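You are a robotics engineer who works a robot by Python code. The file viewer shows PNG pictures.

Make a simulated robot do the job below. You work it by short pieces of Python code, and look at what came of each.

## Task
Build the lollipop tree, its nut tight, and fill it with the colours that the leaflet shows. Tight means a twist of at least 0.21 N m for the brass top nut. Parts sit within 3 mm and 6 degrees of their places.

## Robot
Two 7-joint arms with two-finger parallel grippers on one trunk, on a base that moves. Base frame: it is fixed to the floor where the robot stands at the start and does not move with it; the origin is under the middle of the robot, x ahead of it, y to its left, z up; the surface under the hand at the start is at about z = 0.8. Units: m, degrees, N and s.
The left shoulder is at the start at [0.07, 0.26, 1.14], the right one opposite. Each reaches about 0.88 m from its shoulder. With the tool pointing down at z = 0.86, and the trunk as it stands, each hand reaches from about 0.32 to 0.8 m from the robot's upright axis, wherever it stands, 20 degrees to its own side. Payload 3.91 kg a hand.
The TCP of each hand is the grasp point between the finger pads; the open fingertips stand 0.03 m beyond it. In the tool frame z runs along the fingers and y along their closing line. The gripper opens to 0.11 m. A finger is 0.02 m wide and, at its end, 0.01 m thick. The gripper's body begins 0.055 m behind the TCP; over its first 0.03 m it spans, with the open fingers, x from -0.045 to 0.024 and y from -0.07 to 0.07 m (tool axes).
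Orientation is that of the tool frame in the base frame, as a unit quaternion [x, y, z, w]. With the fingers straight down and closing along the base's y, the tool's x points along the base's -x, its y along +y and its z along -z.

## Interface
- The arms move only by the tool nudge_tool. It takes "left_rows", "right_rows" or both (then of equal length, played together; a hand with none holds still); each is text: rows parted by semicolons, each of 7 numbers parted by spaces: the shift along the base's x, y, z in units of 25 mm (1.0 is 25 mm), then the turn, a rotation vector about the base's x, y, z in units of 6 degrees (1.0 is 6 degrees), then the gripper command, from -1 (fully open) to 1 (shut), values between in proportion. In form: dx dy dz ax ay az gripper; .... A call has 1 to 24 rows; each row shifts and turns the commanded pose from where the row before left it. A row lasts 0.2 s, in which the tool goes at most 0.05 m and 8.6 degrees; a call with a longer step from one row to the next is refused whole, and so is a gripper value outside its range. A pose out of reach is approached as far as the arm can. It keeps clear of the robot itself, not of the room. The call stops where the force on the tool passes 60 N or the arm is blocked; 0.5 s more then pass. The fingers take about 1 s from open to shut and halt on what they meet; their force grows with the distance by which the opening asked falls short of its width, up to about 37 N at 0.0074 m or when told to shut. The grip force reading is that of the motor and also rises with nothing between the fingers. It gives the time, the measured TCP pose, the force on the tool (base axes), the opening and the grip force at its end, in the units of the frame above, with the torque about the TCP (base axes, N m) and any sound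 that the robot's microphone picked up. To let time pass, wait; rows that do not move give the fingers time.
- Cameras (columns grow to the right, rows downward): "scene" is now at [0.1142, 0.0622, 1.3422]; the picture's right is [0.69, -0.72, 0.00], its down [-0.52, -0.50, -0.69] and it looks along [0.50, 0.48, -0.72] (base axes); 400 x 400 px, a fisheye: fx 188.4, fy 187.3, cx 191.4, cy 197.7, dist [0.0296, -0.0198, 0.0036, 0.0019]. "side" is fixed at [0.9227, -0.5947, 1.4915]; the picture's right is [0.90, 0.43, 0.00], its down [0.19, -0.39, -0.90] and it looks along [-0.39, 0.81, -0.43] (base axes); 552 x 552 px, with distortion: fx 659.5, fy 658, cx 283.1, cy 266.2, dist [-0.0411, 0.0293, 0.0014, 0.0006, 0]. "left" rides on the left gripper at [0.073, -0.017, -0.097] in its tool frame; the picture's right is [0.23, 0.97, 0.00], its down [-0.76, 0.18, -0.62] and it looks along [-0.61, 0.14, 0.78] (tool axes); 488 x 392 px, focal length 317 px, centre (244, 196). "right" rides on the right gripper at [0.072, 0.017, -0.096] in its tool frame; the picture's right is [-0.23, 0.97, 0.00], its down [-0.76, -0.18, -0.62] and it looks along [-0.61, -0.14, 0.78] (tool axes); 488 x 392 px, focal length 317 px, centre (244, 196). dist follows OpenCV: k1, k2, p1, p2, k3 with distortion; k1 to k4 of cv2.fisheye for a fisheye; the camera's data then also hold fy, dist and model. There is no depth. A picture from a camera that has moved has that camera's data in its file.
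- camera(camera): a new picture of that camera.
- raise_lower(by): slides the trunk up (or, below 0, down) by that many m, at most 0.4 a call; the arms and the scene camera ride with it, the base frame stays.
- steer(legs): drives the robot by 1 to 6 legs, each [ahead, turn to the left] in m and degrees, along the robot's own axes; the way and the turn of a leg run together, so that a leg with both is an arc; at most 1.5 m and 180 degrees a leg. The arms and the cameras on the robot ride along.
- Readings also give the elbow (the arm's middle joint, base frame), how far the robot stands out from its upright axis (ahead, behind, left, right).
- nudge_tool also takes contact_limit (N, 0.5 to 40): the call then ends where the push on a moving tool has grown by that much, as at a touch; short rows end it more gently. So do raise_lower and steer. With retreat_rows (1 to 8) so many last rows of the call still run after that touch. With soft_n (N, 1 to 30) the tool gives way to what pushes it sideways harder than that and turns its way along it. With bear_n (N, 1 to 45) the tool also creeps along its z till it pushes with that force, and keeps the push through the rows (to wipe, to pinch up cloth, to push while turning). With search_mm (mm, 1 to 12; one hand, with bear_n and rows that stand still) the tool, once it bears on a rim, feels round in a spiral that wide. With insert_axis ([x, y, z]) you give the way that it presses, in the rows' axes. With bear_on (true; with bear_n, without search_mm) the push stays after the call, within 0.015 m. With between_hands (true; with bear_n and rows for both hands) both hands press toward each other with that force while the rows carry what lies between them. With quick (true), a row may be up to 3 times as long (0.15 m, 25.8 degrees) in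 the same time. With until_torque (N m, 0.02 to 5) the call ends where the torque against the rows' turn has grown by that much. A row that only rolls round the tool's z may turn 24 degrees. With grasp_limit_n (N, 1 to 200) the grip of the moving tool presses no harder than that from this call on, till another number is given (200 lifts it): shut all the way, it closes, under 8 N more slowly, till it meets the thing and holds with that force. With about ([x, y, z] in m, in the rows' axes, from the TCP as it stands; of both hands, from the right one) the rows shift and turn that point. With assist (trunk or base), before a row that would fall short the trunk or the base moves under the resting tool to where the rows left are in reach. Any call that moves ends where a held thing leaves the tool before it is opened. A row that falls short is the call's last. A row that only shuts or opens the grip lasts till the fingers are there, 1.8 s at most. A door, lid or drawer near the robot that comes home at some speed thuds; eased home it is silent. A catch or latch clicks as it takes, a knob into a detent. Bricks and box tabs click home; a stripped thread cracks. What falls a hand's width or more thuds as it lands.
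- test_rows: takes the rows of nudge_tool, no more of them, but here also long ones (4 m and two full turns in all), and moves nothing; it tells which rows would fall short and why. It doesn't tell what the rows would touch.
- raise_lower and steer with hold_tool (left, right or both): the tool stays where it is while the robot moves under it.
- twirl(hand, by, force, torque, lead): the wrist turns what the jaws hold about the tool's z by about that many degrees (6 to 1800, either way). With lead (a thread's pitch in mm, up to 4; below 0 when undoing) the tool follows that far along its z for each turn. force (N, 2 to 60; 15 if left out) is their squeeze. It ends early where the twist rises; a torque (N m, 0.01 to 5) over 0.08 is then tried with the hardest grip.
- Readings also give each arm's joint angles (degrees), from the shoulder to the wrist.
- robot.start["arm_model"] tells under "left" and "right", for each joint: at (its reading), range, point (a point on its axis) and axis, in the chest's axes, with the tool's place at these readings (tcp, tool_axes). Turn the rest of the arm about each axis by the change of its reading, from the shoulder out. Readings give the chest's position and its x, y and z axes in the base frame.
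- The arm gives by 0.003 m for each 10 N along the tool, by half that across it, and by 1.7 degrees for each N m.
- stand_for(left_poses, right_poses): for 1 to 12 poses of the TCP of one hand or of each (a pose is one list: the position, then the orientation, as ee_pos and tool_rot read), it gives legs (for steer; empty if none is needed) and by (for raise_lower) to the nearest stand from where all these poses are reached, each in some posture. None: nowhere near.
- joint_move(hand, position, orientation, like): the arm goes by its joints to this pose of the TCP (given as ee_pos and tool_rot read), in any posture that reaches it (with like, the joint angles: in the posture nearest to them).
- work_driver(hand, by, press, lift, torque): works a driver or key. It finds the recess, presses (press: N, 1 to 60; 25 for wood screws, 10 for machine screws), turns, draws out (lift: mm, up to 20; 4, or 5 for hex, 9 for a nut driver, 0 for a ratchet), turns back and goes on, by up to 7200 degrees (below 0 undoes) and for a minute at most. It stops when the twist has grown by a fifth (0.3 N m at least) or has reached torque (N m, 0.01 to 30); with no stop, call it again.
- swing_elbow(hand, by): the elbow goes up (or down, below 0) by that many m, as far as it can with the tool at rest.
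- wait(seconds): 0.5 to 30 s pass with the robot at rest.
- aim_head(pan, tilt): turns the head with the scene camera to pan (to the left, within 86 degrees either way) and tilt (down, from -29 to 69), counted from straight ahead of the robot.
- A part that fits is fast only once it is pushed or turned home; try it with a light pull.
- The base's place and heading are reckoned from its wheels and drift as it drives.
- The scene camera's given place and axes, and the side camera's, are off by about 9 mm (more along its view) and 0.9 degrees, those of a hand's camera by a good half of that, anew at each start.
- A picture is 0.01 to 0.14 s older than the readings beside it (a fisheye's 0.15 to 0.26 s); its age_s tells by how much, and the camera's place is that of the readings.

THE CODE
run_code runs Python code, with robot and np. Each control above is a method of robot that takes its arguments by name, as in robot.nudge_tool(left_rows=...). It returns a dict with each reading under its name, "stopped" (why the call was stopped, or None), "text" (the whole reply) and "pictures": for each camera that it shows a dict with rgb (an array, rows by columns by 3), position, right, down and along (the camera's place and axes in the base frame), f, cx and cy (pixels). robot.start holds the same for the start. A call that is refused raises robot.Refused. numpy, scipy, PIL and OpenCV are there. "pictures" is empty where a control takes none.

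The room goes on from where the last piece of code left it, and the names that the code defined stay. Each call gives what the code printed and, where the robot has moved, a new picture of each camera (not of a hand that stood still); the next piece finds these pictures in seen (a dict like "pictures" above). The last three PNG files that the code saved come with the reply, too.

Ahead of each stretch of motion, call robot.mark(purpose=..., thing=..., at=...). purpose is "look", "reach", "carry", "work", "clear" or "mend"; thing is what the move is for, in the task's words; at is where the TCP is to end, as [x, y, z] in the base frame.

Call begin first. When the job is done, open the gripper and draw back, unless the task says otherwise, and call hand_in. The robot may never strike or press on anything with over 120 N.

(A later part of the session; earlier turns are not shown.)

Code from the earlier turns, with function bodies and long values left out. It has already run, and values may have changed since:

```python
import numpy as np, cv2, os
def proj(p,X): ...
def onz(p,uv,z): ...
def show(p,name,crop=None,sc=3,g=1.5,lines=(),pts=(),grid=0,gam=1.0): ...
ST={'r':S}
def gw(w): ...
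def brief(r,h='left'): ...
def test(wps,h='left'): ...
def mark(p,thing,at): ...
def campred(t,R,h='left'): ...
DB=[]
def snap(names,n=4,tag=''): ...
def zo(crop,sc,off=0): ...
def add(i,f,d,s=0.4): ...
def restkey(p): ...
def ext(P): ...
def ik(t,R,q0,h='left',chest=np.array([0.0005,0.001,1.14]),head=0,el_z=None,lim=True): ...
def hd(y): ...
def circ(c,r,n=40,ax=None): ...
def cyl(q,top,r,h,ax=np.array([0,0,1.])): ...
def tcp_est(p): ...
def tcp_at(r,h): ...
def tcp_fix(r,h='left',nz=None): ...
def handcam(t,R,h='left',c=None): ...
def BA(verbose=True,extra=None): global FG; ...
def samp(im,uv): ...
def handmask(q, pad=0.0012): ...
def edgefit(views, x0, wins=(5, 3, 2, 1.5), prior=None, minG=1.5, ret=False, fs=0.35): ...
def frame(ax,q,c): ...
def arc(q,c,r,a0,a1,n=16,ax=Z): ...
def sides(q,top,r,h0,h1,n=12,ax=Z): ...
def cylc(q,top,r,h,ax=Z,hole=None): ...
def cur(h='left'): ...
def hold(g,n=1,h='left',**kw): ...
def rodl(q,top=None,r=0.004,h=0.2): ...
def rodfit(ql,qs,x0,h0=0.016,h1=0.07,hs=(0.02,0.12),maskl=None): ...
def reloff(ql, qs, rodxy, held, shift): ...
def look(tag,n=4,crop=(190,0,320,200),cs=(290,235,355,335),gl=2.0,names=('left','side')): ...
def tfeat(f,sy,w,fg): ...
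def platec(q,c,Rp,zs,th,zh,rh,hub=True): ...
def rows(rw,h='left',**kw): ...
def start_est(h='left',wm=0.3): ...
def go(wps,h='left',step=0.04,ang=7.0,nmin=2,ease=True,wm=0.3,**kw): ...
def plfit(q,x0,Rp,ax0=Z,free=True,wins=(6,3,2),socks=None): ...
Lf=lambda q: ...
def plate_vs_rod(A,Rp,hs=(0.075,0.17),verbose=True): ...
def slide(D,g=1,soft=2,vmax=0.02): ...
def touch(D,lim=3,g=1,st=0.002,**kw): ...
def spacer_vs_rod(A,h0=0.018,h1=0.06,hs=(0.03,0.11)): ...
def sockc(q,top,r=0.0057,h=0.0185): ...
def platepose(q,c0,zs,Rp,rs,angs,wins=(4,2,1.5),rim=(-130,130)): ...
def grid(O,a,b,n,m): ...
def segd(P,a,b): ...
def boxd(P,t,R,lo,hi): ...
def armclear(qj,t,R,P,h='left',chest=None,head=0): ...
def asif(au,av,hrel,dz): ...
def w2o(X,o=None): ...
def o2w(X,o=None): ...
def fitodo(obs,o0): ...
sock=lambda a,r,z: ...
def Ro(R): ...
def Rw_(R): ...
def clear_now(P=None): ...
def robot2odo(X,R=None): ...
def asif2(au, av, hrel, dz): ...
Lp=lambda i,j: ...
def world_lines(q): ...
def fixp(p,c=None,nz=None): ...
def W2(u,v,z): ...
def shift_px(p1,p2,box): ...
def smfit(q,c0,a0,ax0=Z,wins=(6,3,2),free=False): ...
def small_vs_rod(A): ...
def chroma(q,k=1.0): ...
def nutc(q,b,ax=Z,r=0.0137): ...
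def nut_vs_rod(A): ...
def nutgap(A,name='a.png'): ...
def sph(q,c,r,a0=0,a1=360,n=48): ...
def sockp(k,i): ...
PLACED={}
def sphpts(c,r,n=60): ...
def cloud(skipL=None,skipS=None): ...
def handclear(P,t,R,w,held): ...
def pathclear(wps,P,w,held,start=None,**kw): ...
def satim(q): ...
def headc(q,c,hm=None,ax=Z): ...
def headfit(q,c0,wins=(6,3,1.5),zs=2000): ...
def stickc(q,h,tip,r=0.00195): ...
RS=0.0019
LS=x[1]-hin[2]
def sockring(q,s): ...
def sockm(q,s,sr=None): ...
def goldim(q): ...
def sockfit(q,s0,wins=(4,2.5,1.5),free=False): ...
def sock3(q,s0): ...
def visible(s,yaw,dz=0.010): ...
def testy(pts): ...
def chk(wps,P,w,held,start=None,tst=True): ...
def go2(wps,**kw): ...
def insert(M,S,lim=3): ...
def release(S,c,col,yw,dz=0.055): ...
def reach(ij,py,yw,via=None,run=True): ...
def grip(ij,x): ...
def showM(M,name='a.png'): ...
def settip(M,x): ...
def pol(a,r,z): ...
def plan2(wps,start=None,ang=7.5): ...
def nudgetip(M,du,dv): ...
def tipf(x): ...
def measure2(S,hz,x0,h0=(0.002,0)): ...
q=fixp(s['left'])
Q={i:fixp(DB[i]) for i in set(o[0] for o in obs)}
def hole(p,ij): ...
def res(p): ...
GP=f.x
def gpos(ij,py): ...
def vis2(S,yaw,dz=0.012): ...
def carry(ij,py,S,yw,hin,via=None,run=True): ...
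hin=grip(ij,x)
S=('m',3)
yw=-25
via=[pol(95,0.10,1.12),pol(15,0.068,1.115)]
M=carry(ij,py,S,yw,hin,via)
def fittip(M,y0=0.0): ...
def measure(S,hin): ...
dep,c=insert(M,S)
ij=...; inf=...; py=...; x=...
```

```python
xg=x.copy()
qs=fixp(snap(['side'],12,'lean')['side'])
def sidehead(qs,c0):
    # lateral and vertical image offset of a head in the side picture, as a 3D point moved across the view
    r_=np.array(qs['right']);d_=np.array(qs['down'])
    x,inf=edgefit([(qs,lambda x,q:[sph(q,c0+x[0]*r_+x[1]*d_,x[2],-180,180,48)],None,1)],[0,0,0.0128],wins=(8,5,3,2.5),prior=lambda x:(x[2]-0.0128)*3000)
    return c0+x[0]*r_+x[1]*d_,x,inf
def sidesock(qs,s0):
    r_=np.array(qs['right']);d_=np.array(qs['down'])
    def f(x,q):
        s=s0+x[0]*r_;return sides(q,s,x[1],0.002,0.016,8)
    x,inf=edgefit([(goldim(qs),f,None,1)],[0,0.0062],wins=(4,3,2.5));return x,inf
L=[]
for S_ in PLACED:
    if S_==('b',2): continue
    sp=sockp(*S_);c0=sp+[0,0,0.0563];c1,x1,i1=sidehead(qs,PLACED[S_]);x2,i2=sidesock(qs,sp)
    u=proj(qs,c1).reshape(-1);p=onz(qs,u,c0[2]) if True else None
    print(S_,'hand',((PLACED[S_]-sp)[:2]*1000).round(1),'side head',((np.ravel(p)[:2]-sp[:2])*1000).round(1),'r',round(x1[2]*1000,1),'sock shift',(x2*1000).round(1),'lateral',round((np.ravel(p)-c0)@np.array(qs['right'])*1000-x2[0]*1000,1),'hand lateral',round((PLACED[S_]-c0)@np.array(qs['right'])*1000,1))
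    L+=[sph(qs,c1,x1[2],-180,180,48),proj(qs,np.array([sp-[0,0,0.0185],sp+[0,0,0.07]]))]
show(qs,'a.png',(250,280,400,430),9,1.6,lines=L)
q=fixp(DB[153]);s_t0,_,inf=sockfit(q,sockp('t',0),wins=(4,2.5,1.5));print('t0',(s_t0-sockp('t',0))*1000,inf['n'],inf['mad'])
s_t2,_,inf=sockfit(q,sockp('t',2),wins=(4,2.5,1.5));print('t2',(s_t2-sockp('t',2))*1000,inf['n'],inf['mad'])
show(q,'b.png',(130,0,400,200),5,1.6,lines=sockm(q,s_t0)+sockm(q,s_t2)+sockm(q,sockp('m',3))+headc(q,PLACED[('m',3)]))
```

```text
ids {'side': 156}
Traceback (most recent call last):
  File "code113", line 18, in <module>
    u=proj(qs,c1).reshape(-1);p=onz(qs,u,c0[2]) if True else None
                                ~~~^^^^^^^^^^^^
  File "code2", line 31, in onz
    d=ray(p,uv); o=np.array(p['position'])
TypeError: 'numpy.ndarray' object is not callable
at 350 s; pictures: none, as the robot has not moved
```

```python
import linecache,ast
allsrc={}
for k in list(linecache.cache):
    if re.match(r'code\d+$',k) if 're' in globals() else k.startswith('code'):
        src=''.join(linecache.getlines(k))
        try:
            for n in ast.parse(src).body:
                if isinstance(n,ast.FunctionDef): allsrc.setdefault(n.name,[]).append((int(k[4:]),ast.get_source_segment(src,n)))
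        except Exception as e: pass
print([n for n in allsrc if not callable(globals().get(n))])
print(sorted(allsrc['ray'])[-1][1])
exec(sorted(allsrc['ray'])[-1][1])
L=[]
for S_ in PLACED:
    if S_==('b',2): continue
    sp=sockp(*S_);c0=sp+[0,0,0.0563];c1,x1,i1=sidehead(qs,PLACED[S_]);x2,i2=sidesock(qs,sp)
    u=proj(qs,c1).reshape(-1);p=onz(qs,u,c0[2])
    print(S_,'hand',((PLACED[S_]-sp)[:2]*1000).round(1),'side head',((np.ravel(p)[:2]-sp[:2])*1000).round(1),'r',round(x1[2]*1000,1),'sock shift',(x2*1000).round(1),'lateral',round((np.ravel(p)-c0)@np.array(qs['right'])*1000-x2[0]*1000,1),'hand lateral',round((PLACED[S_]-c0)@np.array(qs['right'])*1000,1))
    L+=[sph(qs,c1,x1[2],-180,180,48),proj(qs,np.array([sp-[0,0,0.0185],sp+[0,0,0.07]]))]
show(qs,'a.png',(250,280,400,430),9,1.6,lines=L)
q=fixp(DB[153]);s_t0,_,inf=sockfit(q,sockp('t',0),wins=(4,2.5,1.5));print('t0',(s_t0-sockp('t',0))*1000,inf['n'],inf['mad'])
s_t2,_,inf=sockfit(q,sockp('t',2),wins=(4,2.5,1.5));print('t2',(s_t2-sockp('t',2))*1000,inf['n'],inf['mad'])
show(q,'b.png',(130,0,400,200),5,1.6,lines=sockm(q,s_t0)+sockm(q,s_t2)+sockm(q,sockp('m',3))+headc(q,PLACED[('m',3)]))
```

```text
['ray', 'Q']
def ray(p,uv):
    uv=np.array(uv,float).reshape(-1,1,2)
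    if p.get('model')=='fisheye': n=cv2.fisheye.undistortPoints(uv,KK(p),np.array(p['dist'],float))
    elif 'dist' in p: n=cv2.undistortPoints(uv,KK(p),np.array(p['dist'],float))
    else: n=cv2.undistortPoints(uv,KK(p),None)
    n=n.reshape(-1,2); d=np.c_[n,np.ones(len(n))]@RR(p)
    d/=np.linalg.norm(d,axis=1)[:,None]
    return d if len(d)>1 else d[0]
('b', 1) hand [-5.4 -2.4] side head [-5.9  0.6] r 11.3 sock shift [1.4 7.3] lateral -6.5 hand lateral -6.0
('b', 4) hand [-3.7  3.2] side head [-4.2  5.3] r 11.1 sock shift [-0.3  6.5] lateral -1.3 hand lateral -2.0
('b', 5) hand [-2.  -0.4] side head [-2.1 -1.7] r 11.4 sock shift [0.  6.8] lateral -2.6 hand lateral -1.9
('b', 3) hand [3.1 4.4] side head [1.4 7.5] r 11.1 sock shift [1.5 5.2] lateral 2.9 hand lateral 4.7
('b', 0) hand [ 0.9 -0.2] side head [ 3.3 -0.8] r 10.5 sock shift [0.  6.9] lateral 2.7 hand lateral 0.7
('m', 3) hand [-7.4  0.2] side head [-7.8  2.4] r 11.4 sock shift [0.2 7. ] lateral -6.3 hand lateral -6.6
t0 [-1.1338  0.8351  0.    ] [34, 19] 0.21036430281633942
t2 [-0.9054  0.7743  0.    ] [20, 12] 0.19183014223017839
at 350 s; pictures: a.png, b.png
```

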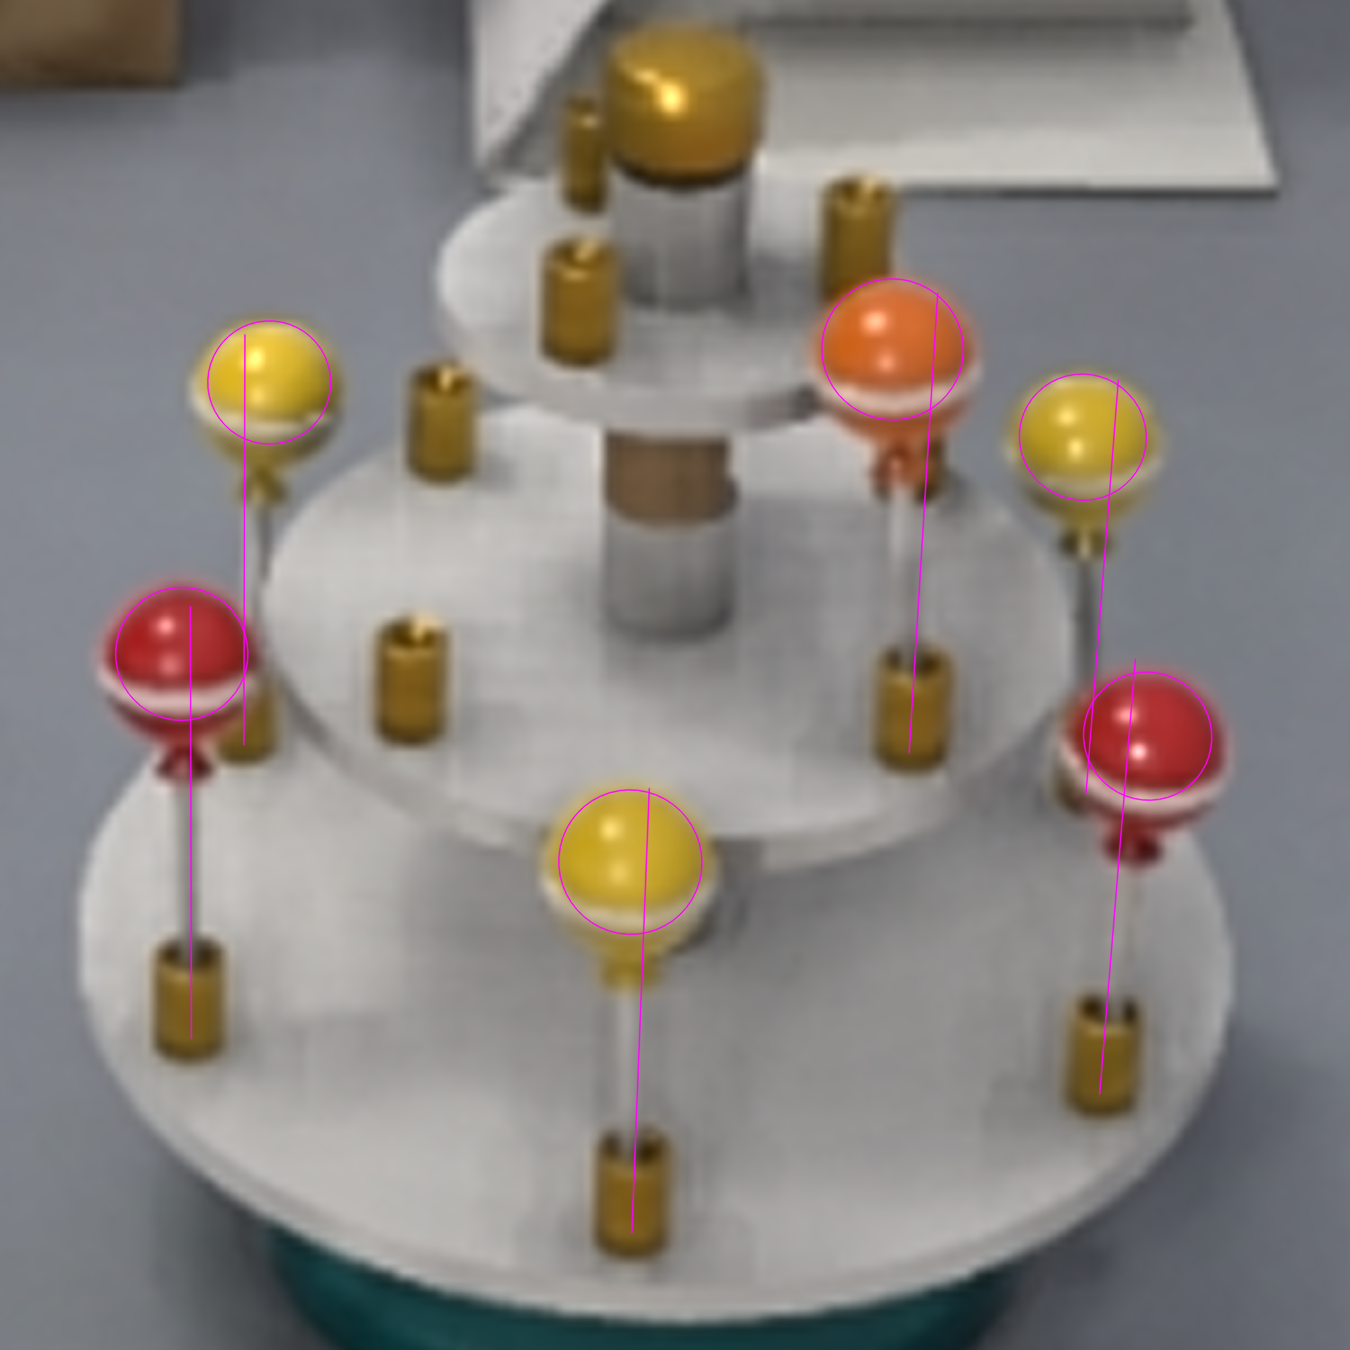

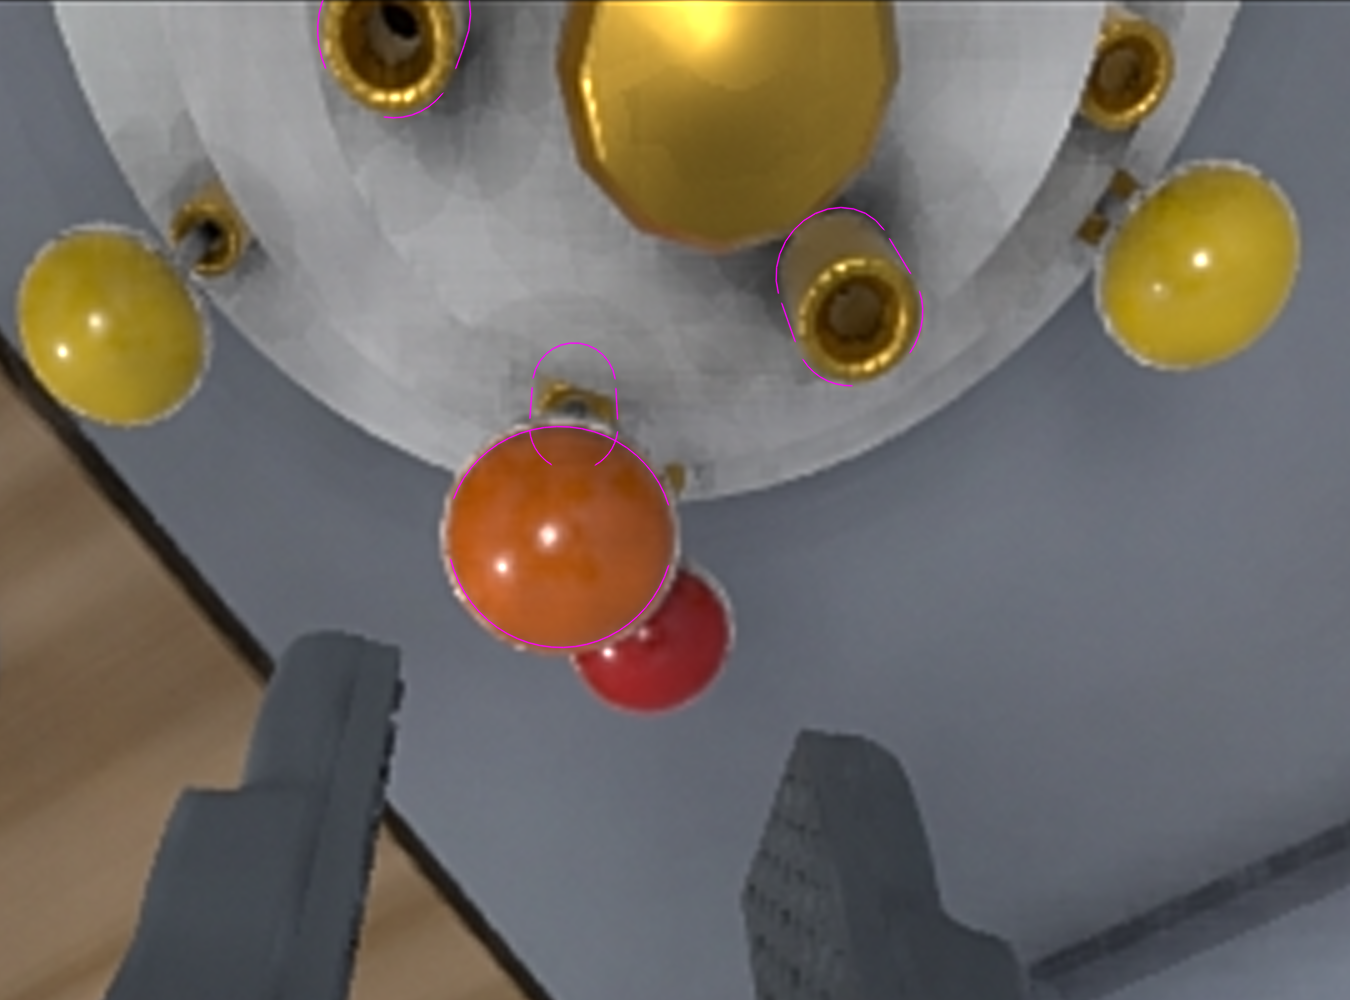

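```python
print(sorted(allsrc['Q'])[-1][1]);QH=Q;exec(sorted(allsrc['Q'])[-1][1])
PLACED[('b',0)]=sockp('b',0)+[0.0037,-0.0035,0.0564]
hin=grip(ij,xg)
S=('m',2);yw=-115
via=[pol(165,0.125,1.112),pol(215,0.07,1.11)]
M=carry(ij,py,S,yw,hin,via)
```

```text
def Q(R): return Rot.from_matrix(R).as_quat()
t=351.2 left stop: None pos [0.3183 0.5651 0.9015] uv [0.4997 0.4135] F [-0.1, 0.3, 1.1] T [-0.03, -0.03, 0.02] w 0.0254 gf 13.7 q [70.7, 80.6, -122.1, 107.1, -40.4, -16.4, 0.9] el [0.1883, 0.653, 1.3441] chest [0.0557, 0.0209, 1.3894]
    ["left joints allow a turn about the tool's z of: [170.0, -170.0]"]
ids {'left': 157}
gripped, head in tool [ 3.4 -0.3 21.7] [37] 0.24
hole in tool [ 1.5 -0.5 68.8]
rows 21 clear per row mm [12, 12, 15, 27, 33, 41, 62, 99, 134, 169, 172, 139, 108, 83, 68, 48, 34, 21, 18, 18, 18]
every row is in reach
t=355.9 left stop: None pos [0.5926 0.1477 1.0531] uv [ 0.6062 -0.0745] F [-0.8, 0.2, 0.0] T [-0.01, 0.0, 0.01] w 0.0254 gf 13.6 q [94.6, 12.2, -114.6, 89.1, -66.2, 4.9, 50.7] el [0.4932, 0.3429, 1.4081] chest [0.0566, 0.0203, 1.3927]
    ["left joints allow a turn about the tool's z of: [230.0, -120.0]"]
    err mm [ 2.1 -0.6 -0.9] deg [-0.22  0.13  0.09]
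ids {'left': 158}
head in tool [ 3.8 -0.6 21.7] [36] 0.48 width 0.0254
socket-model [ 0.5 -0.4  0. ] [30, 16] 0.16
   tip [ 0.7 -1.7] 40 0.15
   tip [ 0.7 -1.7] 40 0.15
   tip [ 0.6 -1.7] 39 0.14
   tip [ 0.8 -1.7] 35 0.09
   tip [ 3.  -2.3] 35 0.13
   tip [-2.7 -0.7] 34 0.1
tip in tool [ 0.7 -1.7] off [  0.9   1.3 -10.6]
at 356 s; pictures: scene, left, side, a.png
```

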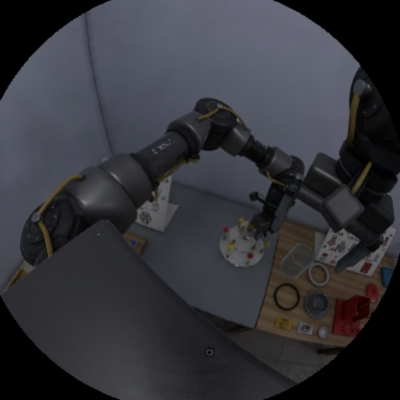

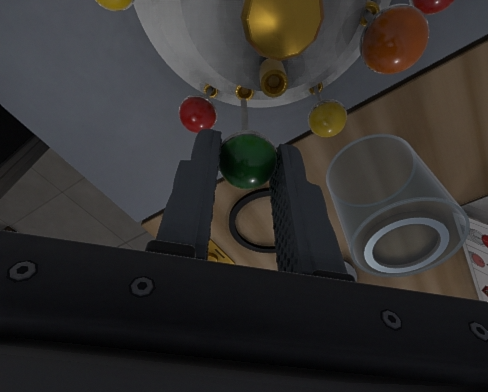

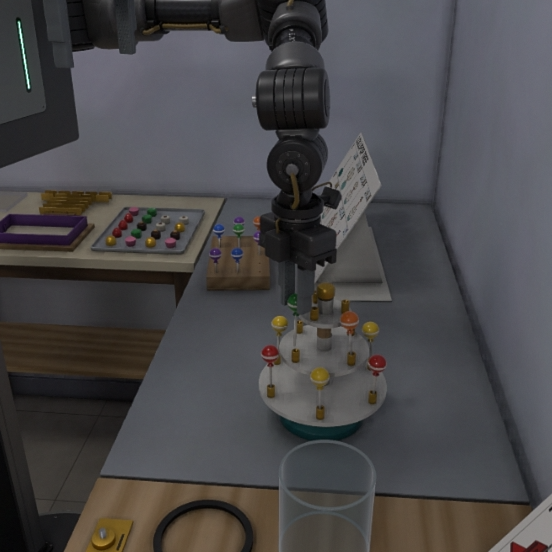

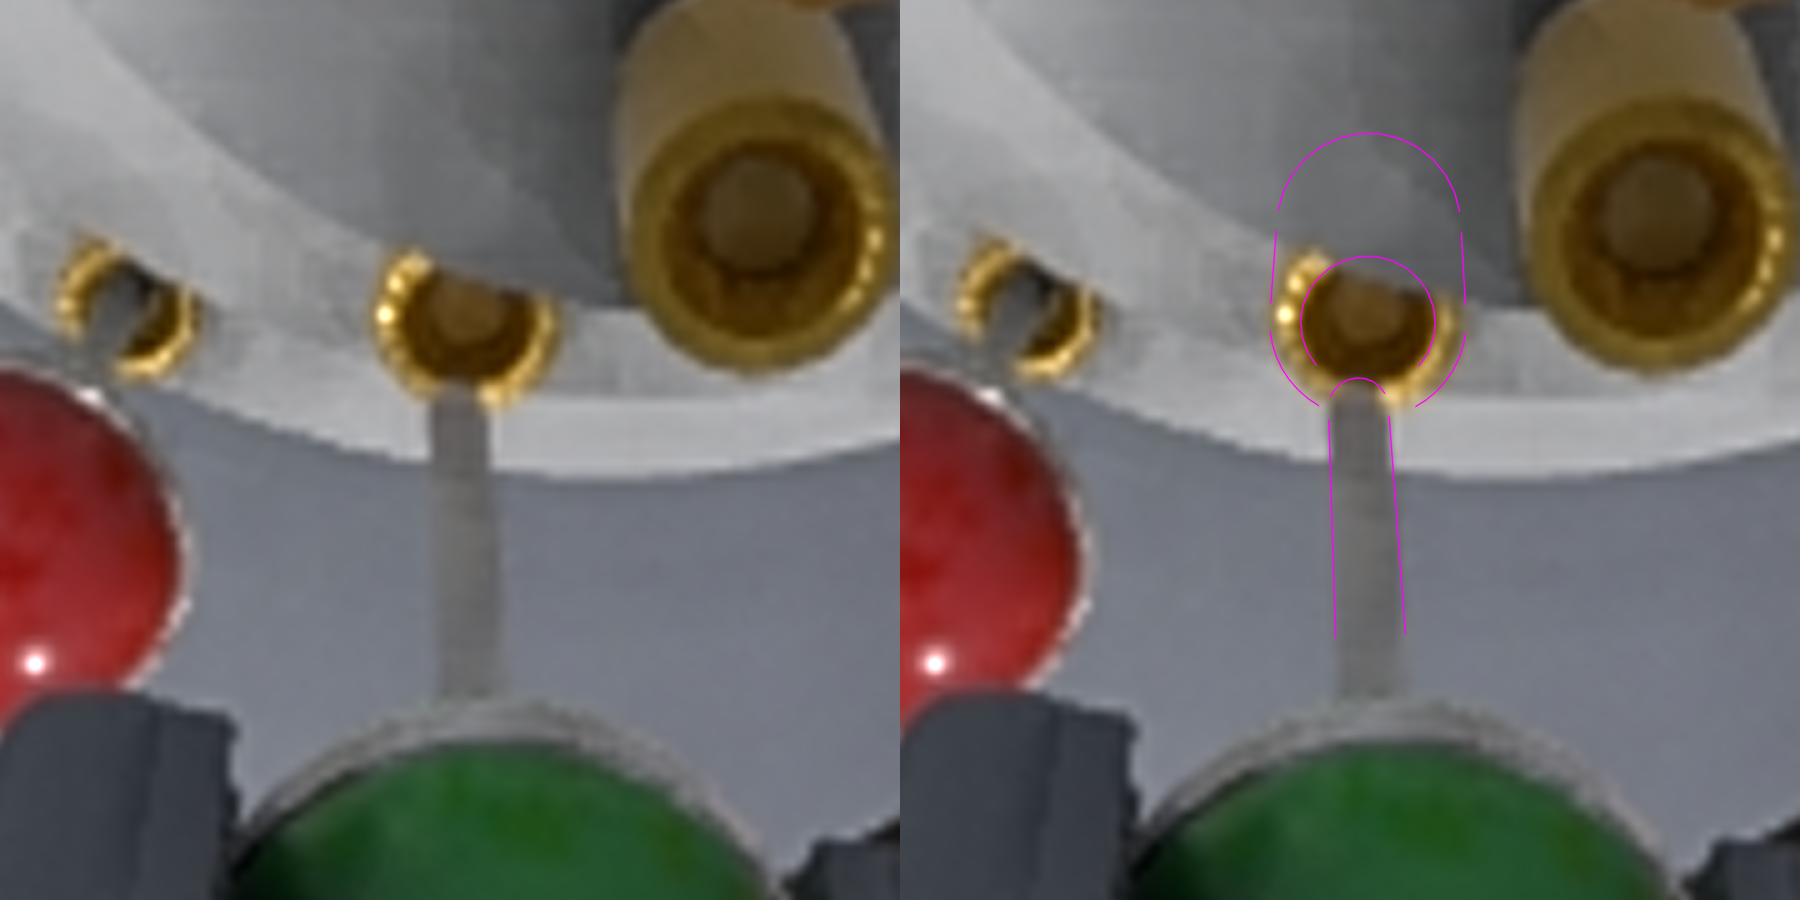

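```python
dep,c=insert(M,S)
if 0.0150<dep<0.0205:
    release(S,c,'green',yw)
    ij=(3,1);py=-107.6
    x,h,inf=reach(ij,py,yw,via=[pol(185,0.075,1.10)])
    t,R=cur();print('hole in tool',(R.T@(hole(GP,ij)-t)*1000).round(1))
```

```text
t=358.5 left stop: stopped in row 10 (left hand): the force on the tool changed by as much as was asked; the commanded pose now lies on the row's line, as far along as the tool got pos [0.5923 0.1495 1.0261] uv [ 0.6065 -0.0727] F [-0.1, 1.0, 0.7] T [-0.01, 0.0, 0.01] w 0.0254 gf 13.4 q [91.7, 11.8, -115.6, 86.7, -64.6, 3.2, 48.9] el [0.4944, 0.3435, 1.3861] chest [0.0565, 0.0204, 1.3927]
    ["left joints allow a turn about the tool's z of: [230.0, -130.0]", "stopped in row 10 (left hand): the force on the tool changed by as much as was asked; the commanded pose now lies on the row's line, as far along as the tool got"]
depth mm 16.4 tip-socket [-0.2  0.3] stopped in row 10 (left hand): the force on the tool changed by as much as was asked; the commanded pose now lies on the row's line, as far along as the tool got None
ids {'left': 159}
head in tool [ 3.5 -1.5 21.7] head-socket [ 1.2  3.2 57.3]
t=360.1 left stop: None pos [0.5905 0.1501 1.0806] uv [ 0.6051 -0.0715] F [-0.3, 0.9, -0.6] T [0.02, 0.04, -0.01] w 0.0365 gf 0.1 q [97.0, 13.4, -112.4, 90.8, -68.8, 6.5, 51.1] el [0.4889, 0.3523, 1.4245] chest [0.0564, 0.0202, 1.3927]
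    ["left joints allow a turn about the tool's z of: [230.0, -120.0]"]
ids {'left': 160, 'side': 161}
head-socket after release [ 4.2  4.1 57.3] [43] 0.21
rows 21 clear per row mm [35, 35, 41, 56, 80, 108, 138, 166, 177, 144, 120, 106, 97, 89, 70, 55, 36, 21, 12, 11, 11]
every row is in reach
t=364.8 left stop: None pos [0.2146 0.6708 0.8995] uv [0.4407 0.5493] F [1.6, -0.4, 0.8] T [0.03, 0.0, -0.01] w 0.0365 gf 0.0 q [78.2, 94.0, -138.9, 97.1, -29.5, -5.3, -19.3] el [0.1009, 0.6611, 1.3719] chest [0.056, 0.0211, 1.3928]
    ["left joints allow a turn about the tool's z of: [150.0, -190.0]"]
    err mm [ 1.2  1.9 -2. ] deg [-0.02 -0.16  0.03]
ids {'left': 162}
green [0.2115 0.671  0.881 ] [46] 0.26 in tool [-0.  -2.7 18.7] rgb [[18. 40. 24.]]
hole in tool [-1.4 -0.4 65.8]
at 365 s; pictures: scene, left, side, b.png, a.png
```

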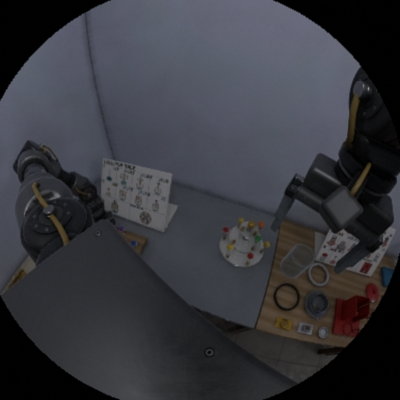

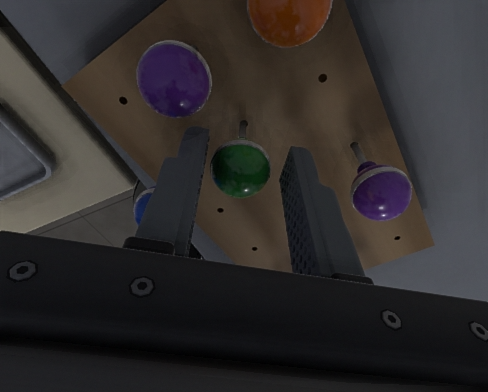

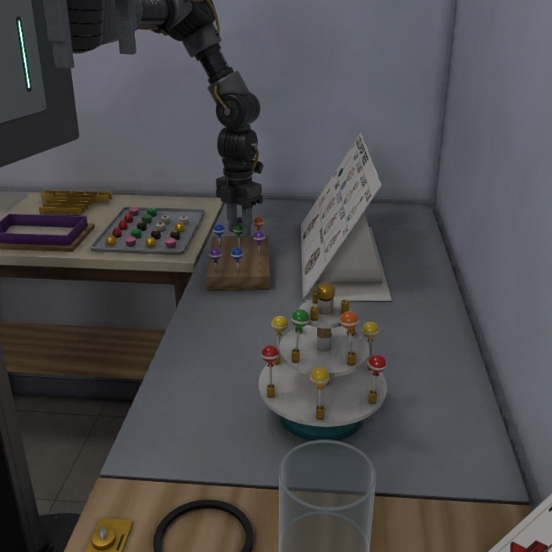

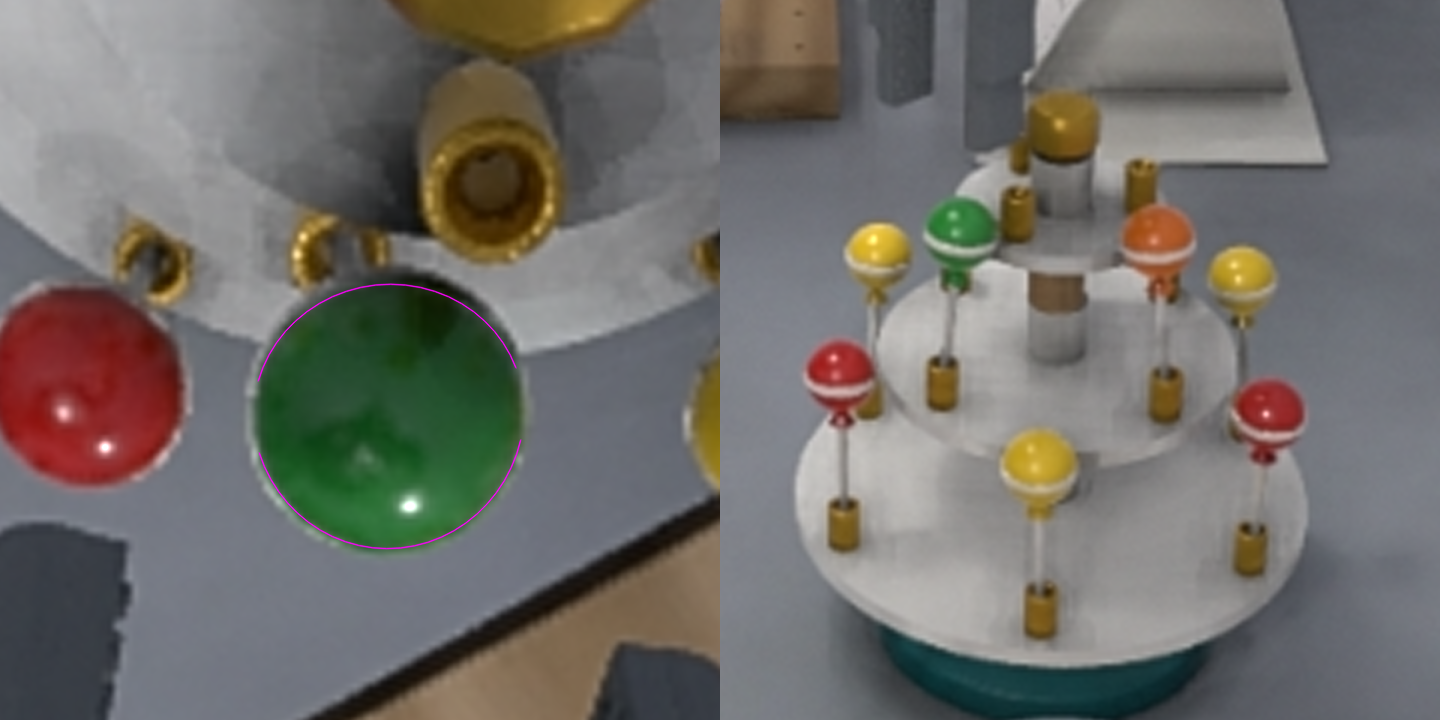

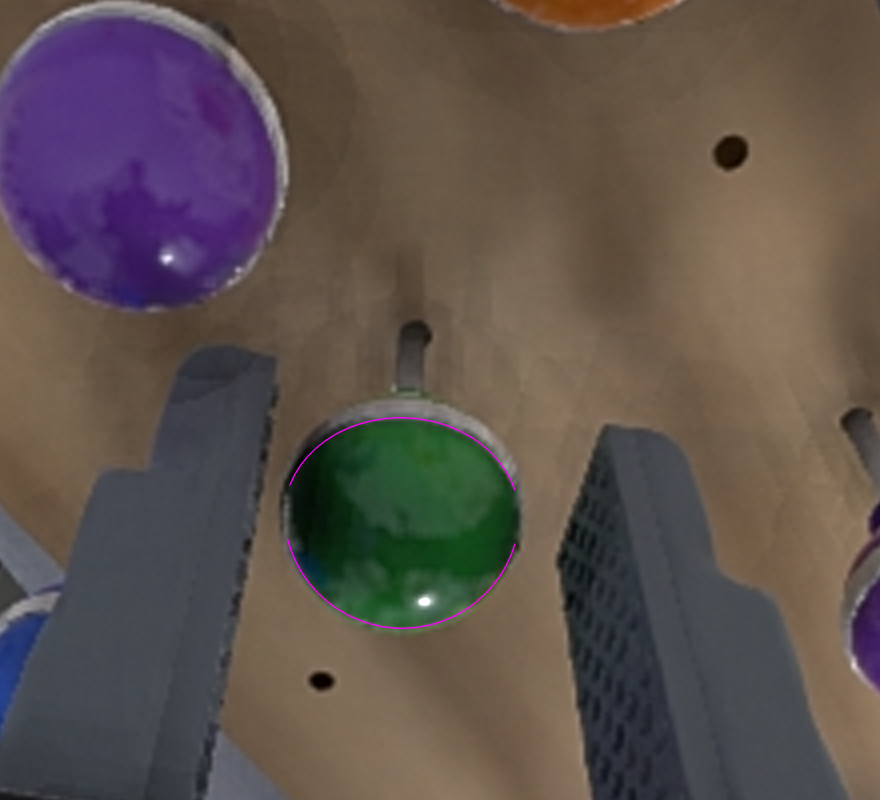

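```python
hin=grip(ij,x)
S=('m',0);yw=-115
M=carry(ij,py,S,yw,hin)
```

```text
t=365.9 left stop: None pos [0.2142 0.6707 0.8994] uv [0.4403 0.5494] F [1.4, 0.5, -0.4] T [0.0, 0.0, 0.02] w 0.0255 gf 13.1 q [78.1, 94.0, -138.8, 97.1, -29.4, -5.2, -19.3] el [0.0991, 0.6611, 1.3731] chest [0.0561, 0.0212, 1.3928]
    ["left joints allow a turn about the tool's z of: [150.0, -190.0]"]
ids {'left': 163}
gripped, head in tool [-0.3 -0.3 18.7] [35] 0.17
hole in tool [-1.1  0.  65.7]
rows 22 clear per row mm [11, 11, 16, 31, 33, 47, 58, 74, 86, 99, 126, 141, 147, 130, 95, 70, 60, 45, 23, 17, 17, 17]
every row is in reach
t=370.8 left stop: None pos [0.641  0.2564 1.0496] uv [0.6903 0.0097] F [-0.8, -0.2, -0.1] T [0.0, 0.01, -0.03] w 0.0255 gf 12.9 q [94.7, 21.6, -116.8, 79.7, -65.9, 8.4, 32.6] el [0.4789, 0.4034, 1.4072] chest [0.0555, 0.0205, 1.39]
    ["left joints allow a turn about the tool's z of: [220.0, -140.0]"]
    err mm [ 0.6 -1.4 -1.3] deg [ 0.09 -0.35 -0.  ]
ids {'left': 164}
head in tool [ 0.1 -0.3 18.7] [34] 0.29 width 0.0255
socket-model [-0.  -0.3  0. ] [40, 20] 0.22
   tip [-1.4 -0.9] 41 0.23
   tip [-1.4 -0.9] 40 0.27
   tip [-1.3 -0.9] 39 0.26
   tip [-1.3 -0.9] 39 0.26
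   tip [-1.4 -0.8] 39 0.26
   tip [-1.4 -0.7] 35 0.16
tip in tool [-1.4 -0.9] off [  0.2   1.3 -10.6]
at 371 s; pictures: scene, left, side, a.png
```

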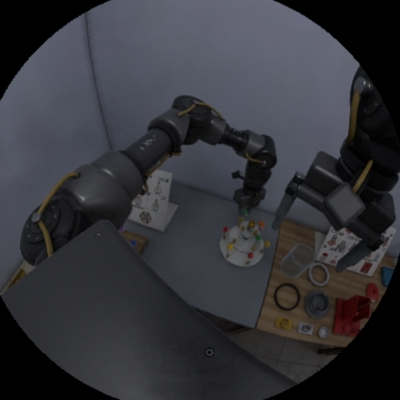

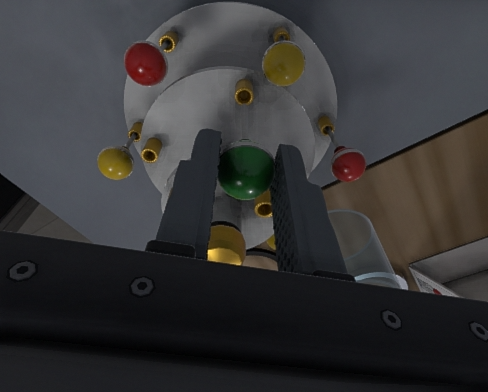

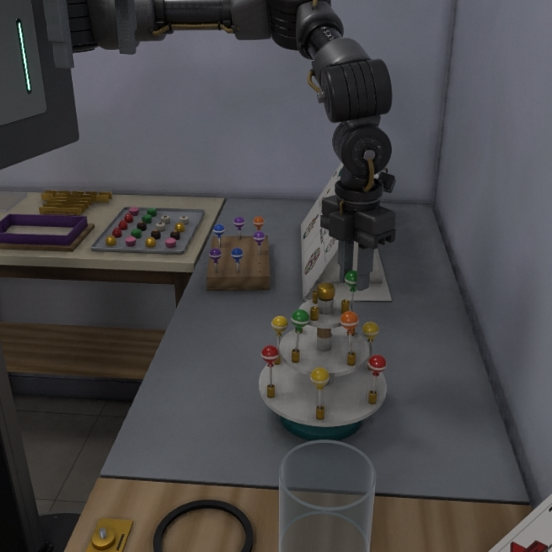

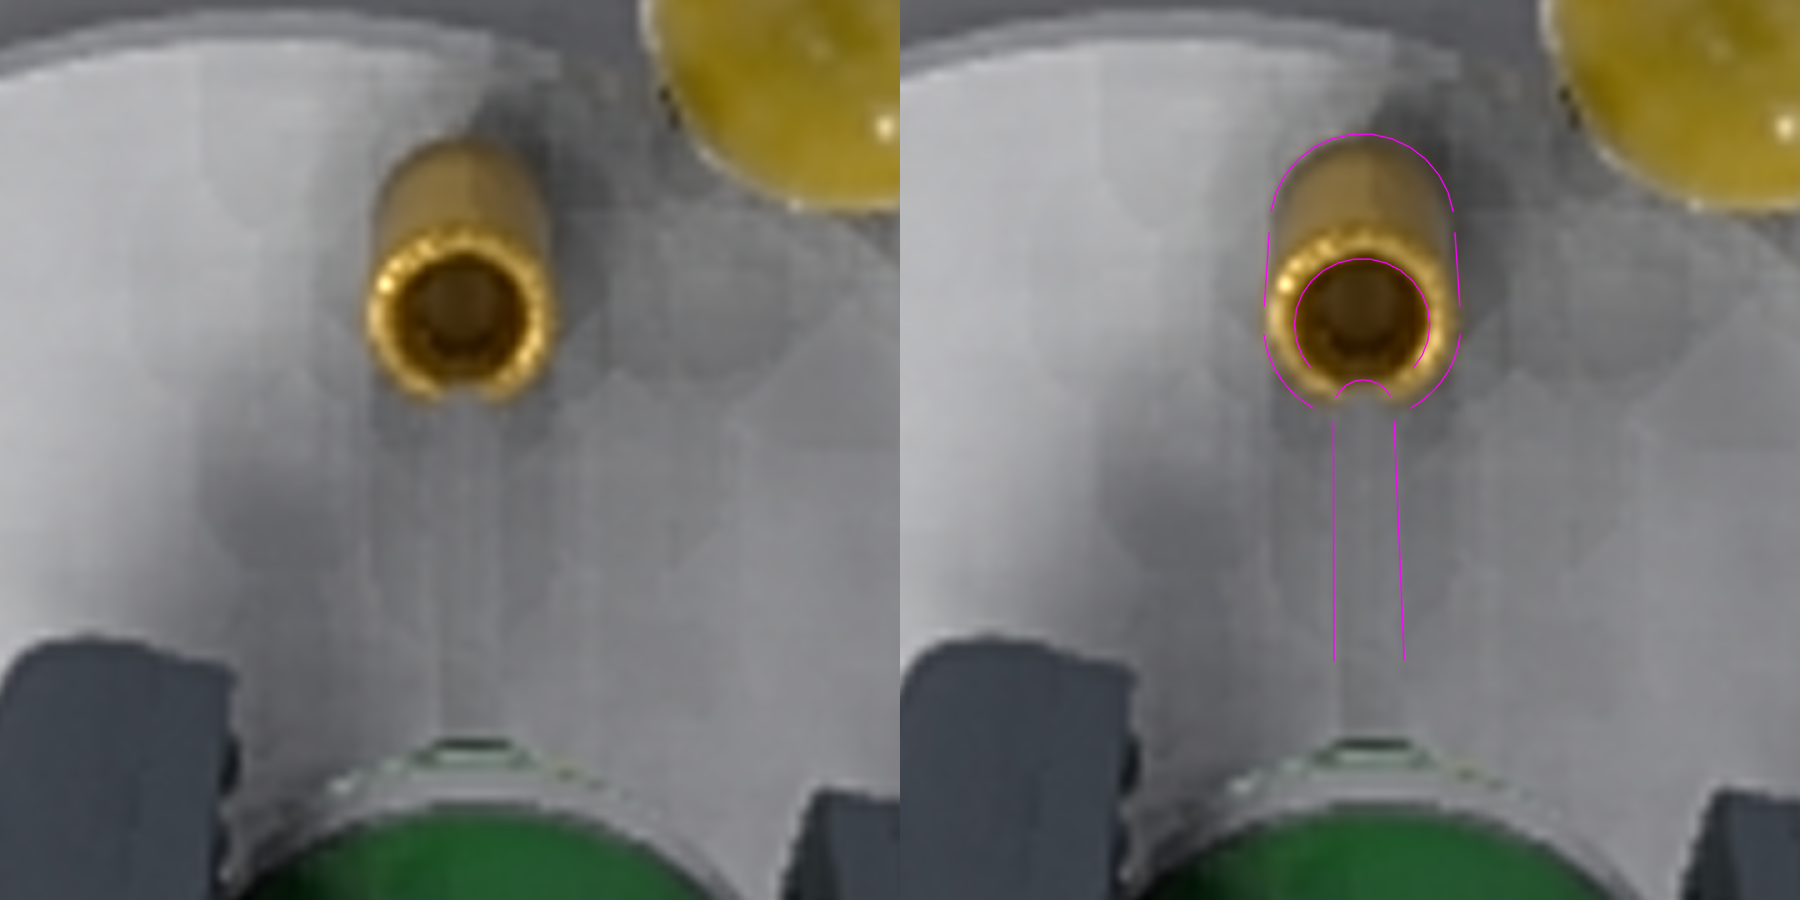

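```python
dep,c=insert(M,S)
if 0.0150<dep<0.0205:
    release(S,c,'green',yw)
    ij=(4,2);py=-17.6
    x,h,inf=reach(ij,py,yw,via=[pol(105,0.11,1.095)])
    t,R=cur();print('hole in tool',(R.T@(hole(GP,ij)-t)*1000).round(1))
```

```text
t=373.5 left stop: stopped in row 10 (left hand): the force on the tool changed by as much as was asked; the commanded pose now lies on the row's line, as far along as the tool got pos [0.6411 0.2585 1.022 ] uv [0.6912 0.0116] F [-0.7, -0.4, 0.9] T [-0.05, 0.02, -0.02] w 0.0255 gf 12.9 q [91.7, 21.2, -117.4, 77.4, -64.1, 6.9, 31.3] el [0.4817, 0.4013, 1.3869] chest [0.0552, 0.021, 1.39]
    ["left joints allow a turn about the tool's z of: [210.0, -150.0]", "stopped in row 10 (left hand): the force on the tool changed by as much as was asked; the commanded pose now lies on the row's line, as far along as the tool got"]
depth mm 17.4 tip-socket [0.  0.6] stopped in row 10 (left hand): the force on the tool changed by as much as was asked; the commanded pose now lies on the row's line, as far along as the tool got None
ids {'left': 165}
head in tool [ 0.  -0.6 18.6] head-socket [ 0.5  1.7 56.4]
t=374.9 left stop: None pos [0.6416 0.2572 1.0774] uv [0.6912 0.0102] F [0.3, -0.5, -0.5] T [-0.01, -0.02, 0.01] w 0.0356 gf 0.1 q [96.9, 22.4, -114.9, 81.1, -68.8, 9.4, 32.9] el [0.4774, 0.41, 1.4191] chest [0.0557, 0.0207, 1.3886]
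    ["left joints allow a turn about the tool's z of: [220.0, -140.0]"]
ids {'left': 166, 'side': 167}
head-socket after release [ 0.7 -5.3 56.3] [50] 0.23
rows 21 clear per row mm [34, 38, 55, 78, 109, 137, 137, 119, 117, 118, 122, 112, 92, 79, 69, 64, 38, 22, 15, 13, 13]
every row is in reach
t=380.1 left stop: None pos [0.2369 0.7326 0.9015] uv [0.4837 0.599 ] F [0.5, -0.3, 0.2] T [0.01, 0.0, 0.0] w 0.0356 gf 0.1 q [78.2, 90.1, -137.7, 83.0, -30.8, 6.1, 67.2] el [0.122, 0.6625, 1.3647] chest [0.0567, 0.0211, 1.3919]
    ["left joints allow a turn about the tool's z of: [230.0, -100.0]"]
    err mm [1.  0.6 0. ] deg [ 0.02  0.11 -0.12]
ids {'left': 168}
orange [0.2317 0.7322 0.881 ] [47] 0.27 in tool [ 5.1 -1.8 21.2] rgb [[78. 43. 29.]]
hole in tool [ 1.  -0.7 68.2]
at 380 s; pictures: scene, left, side, b.png, a.png
```

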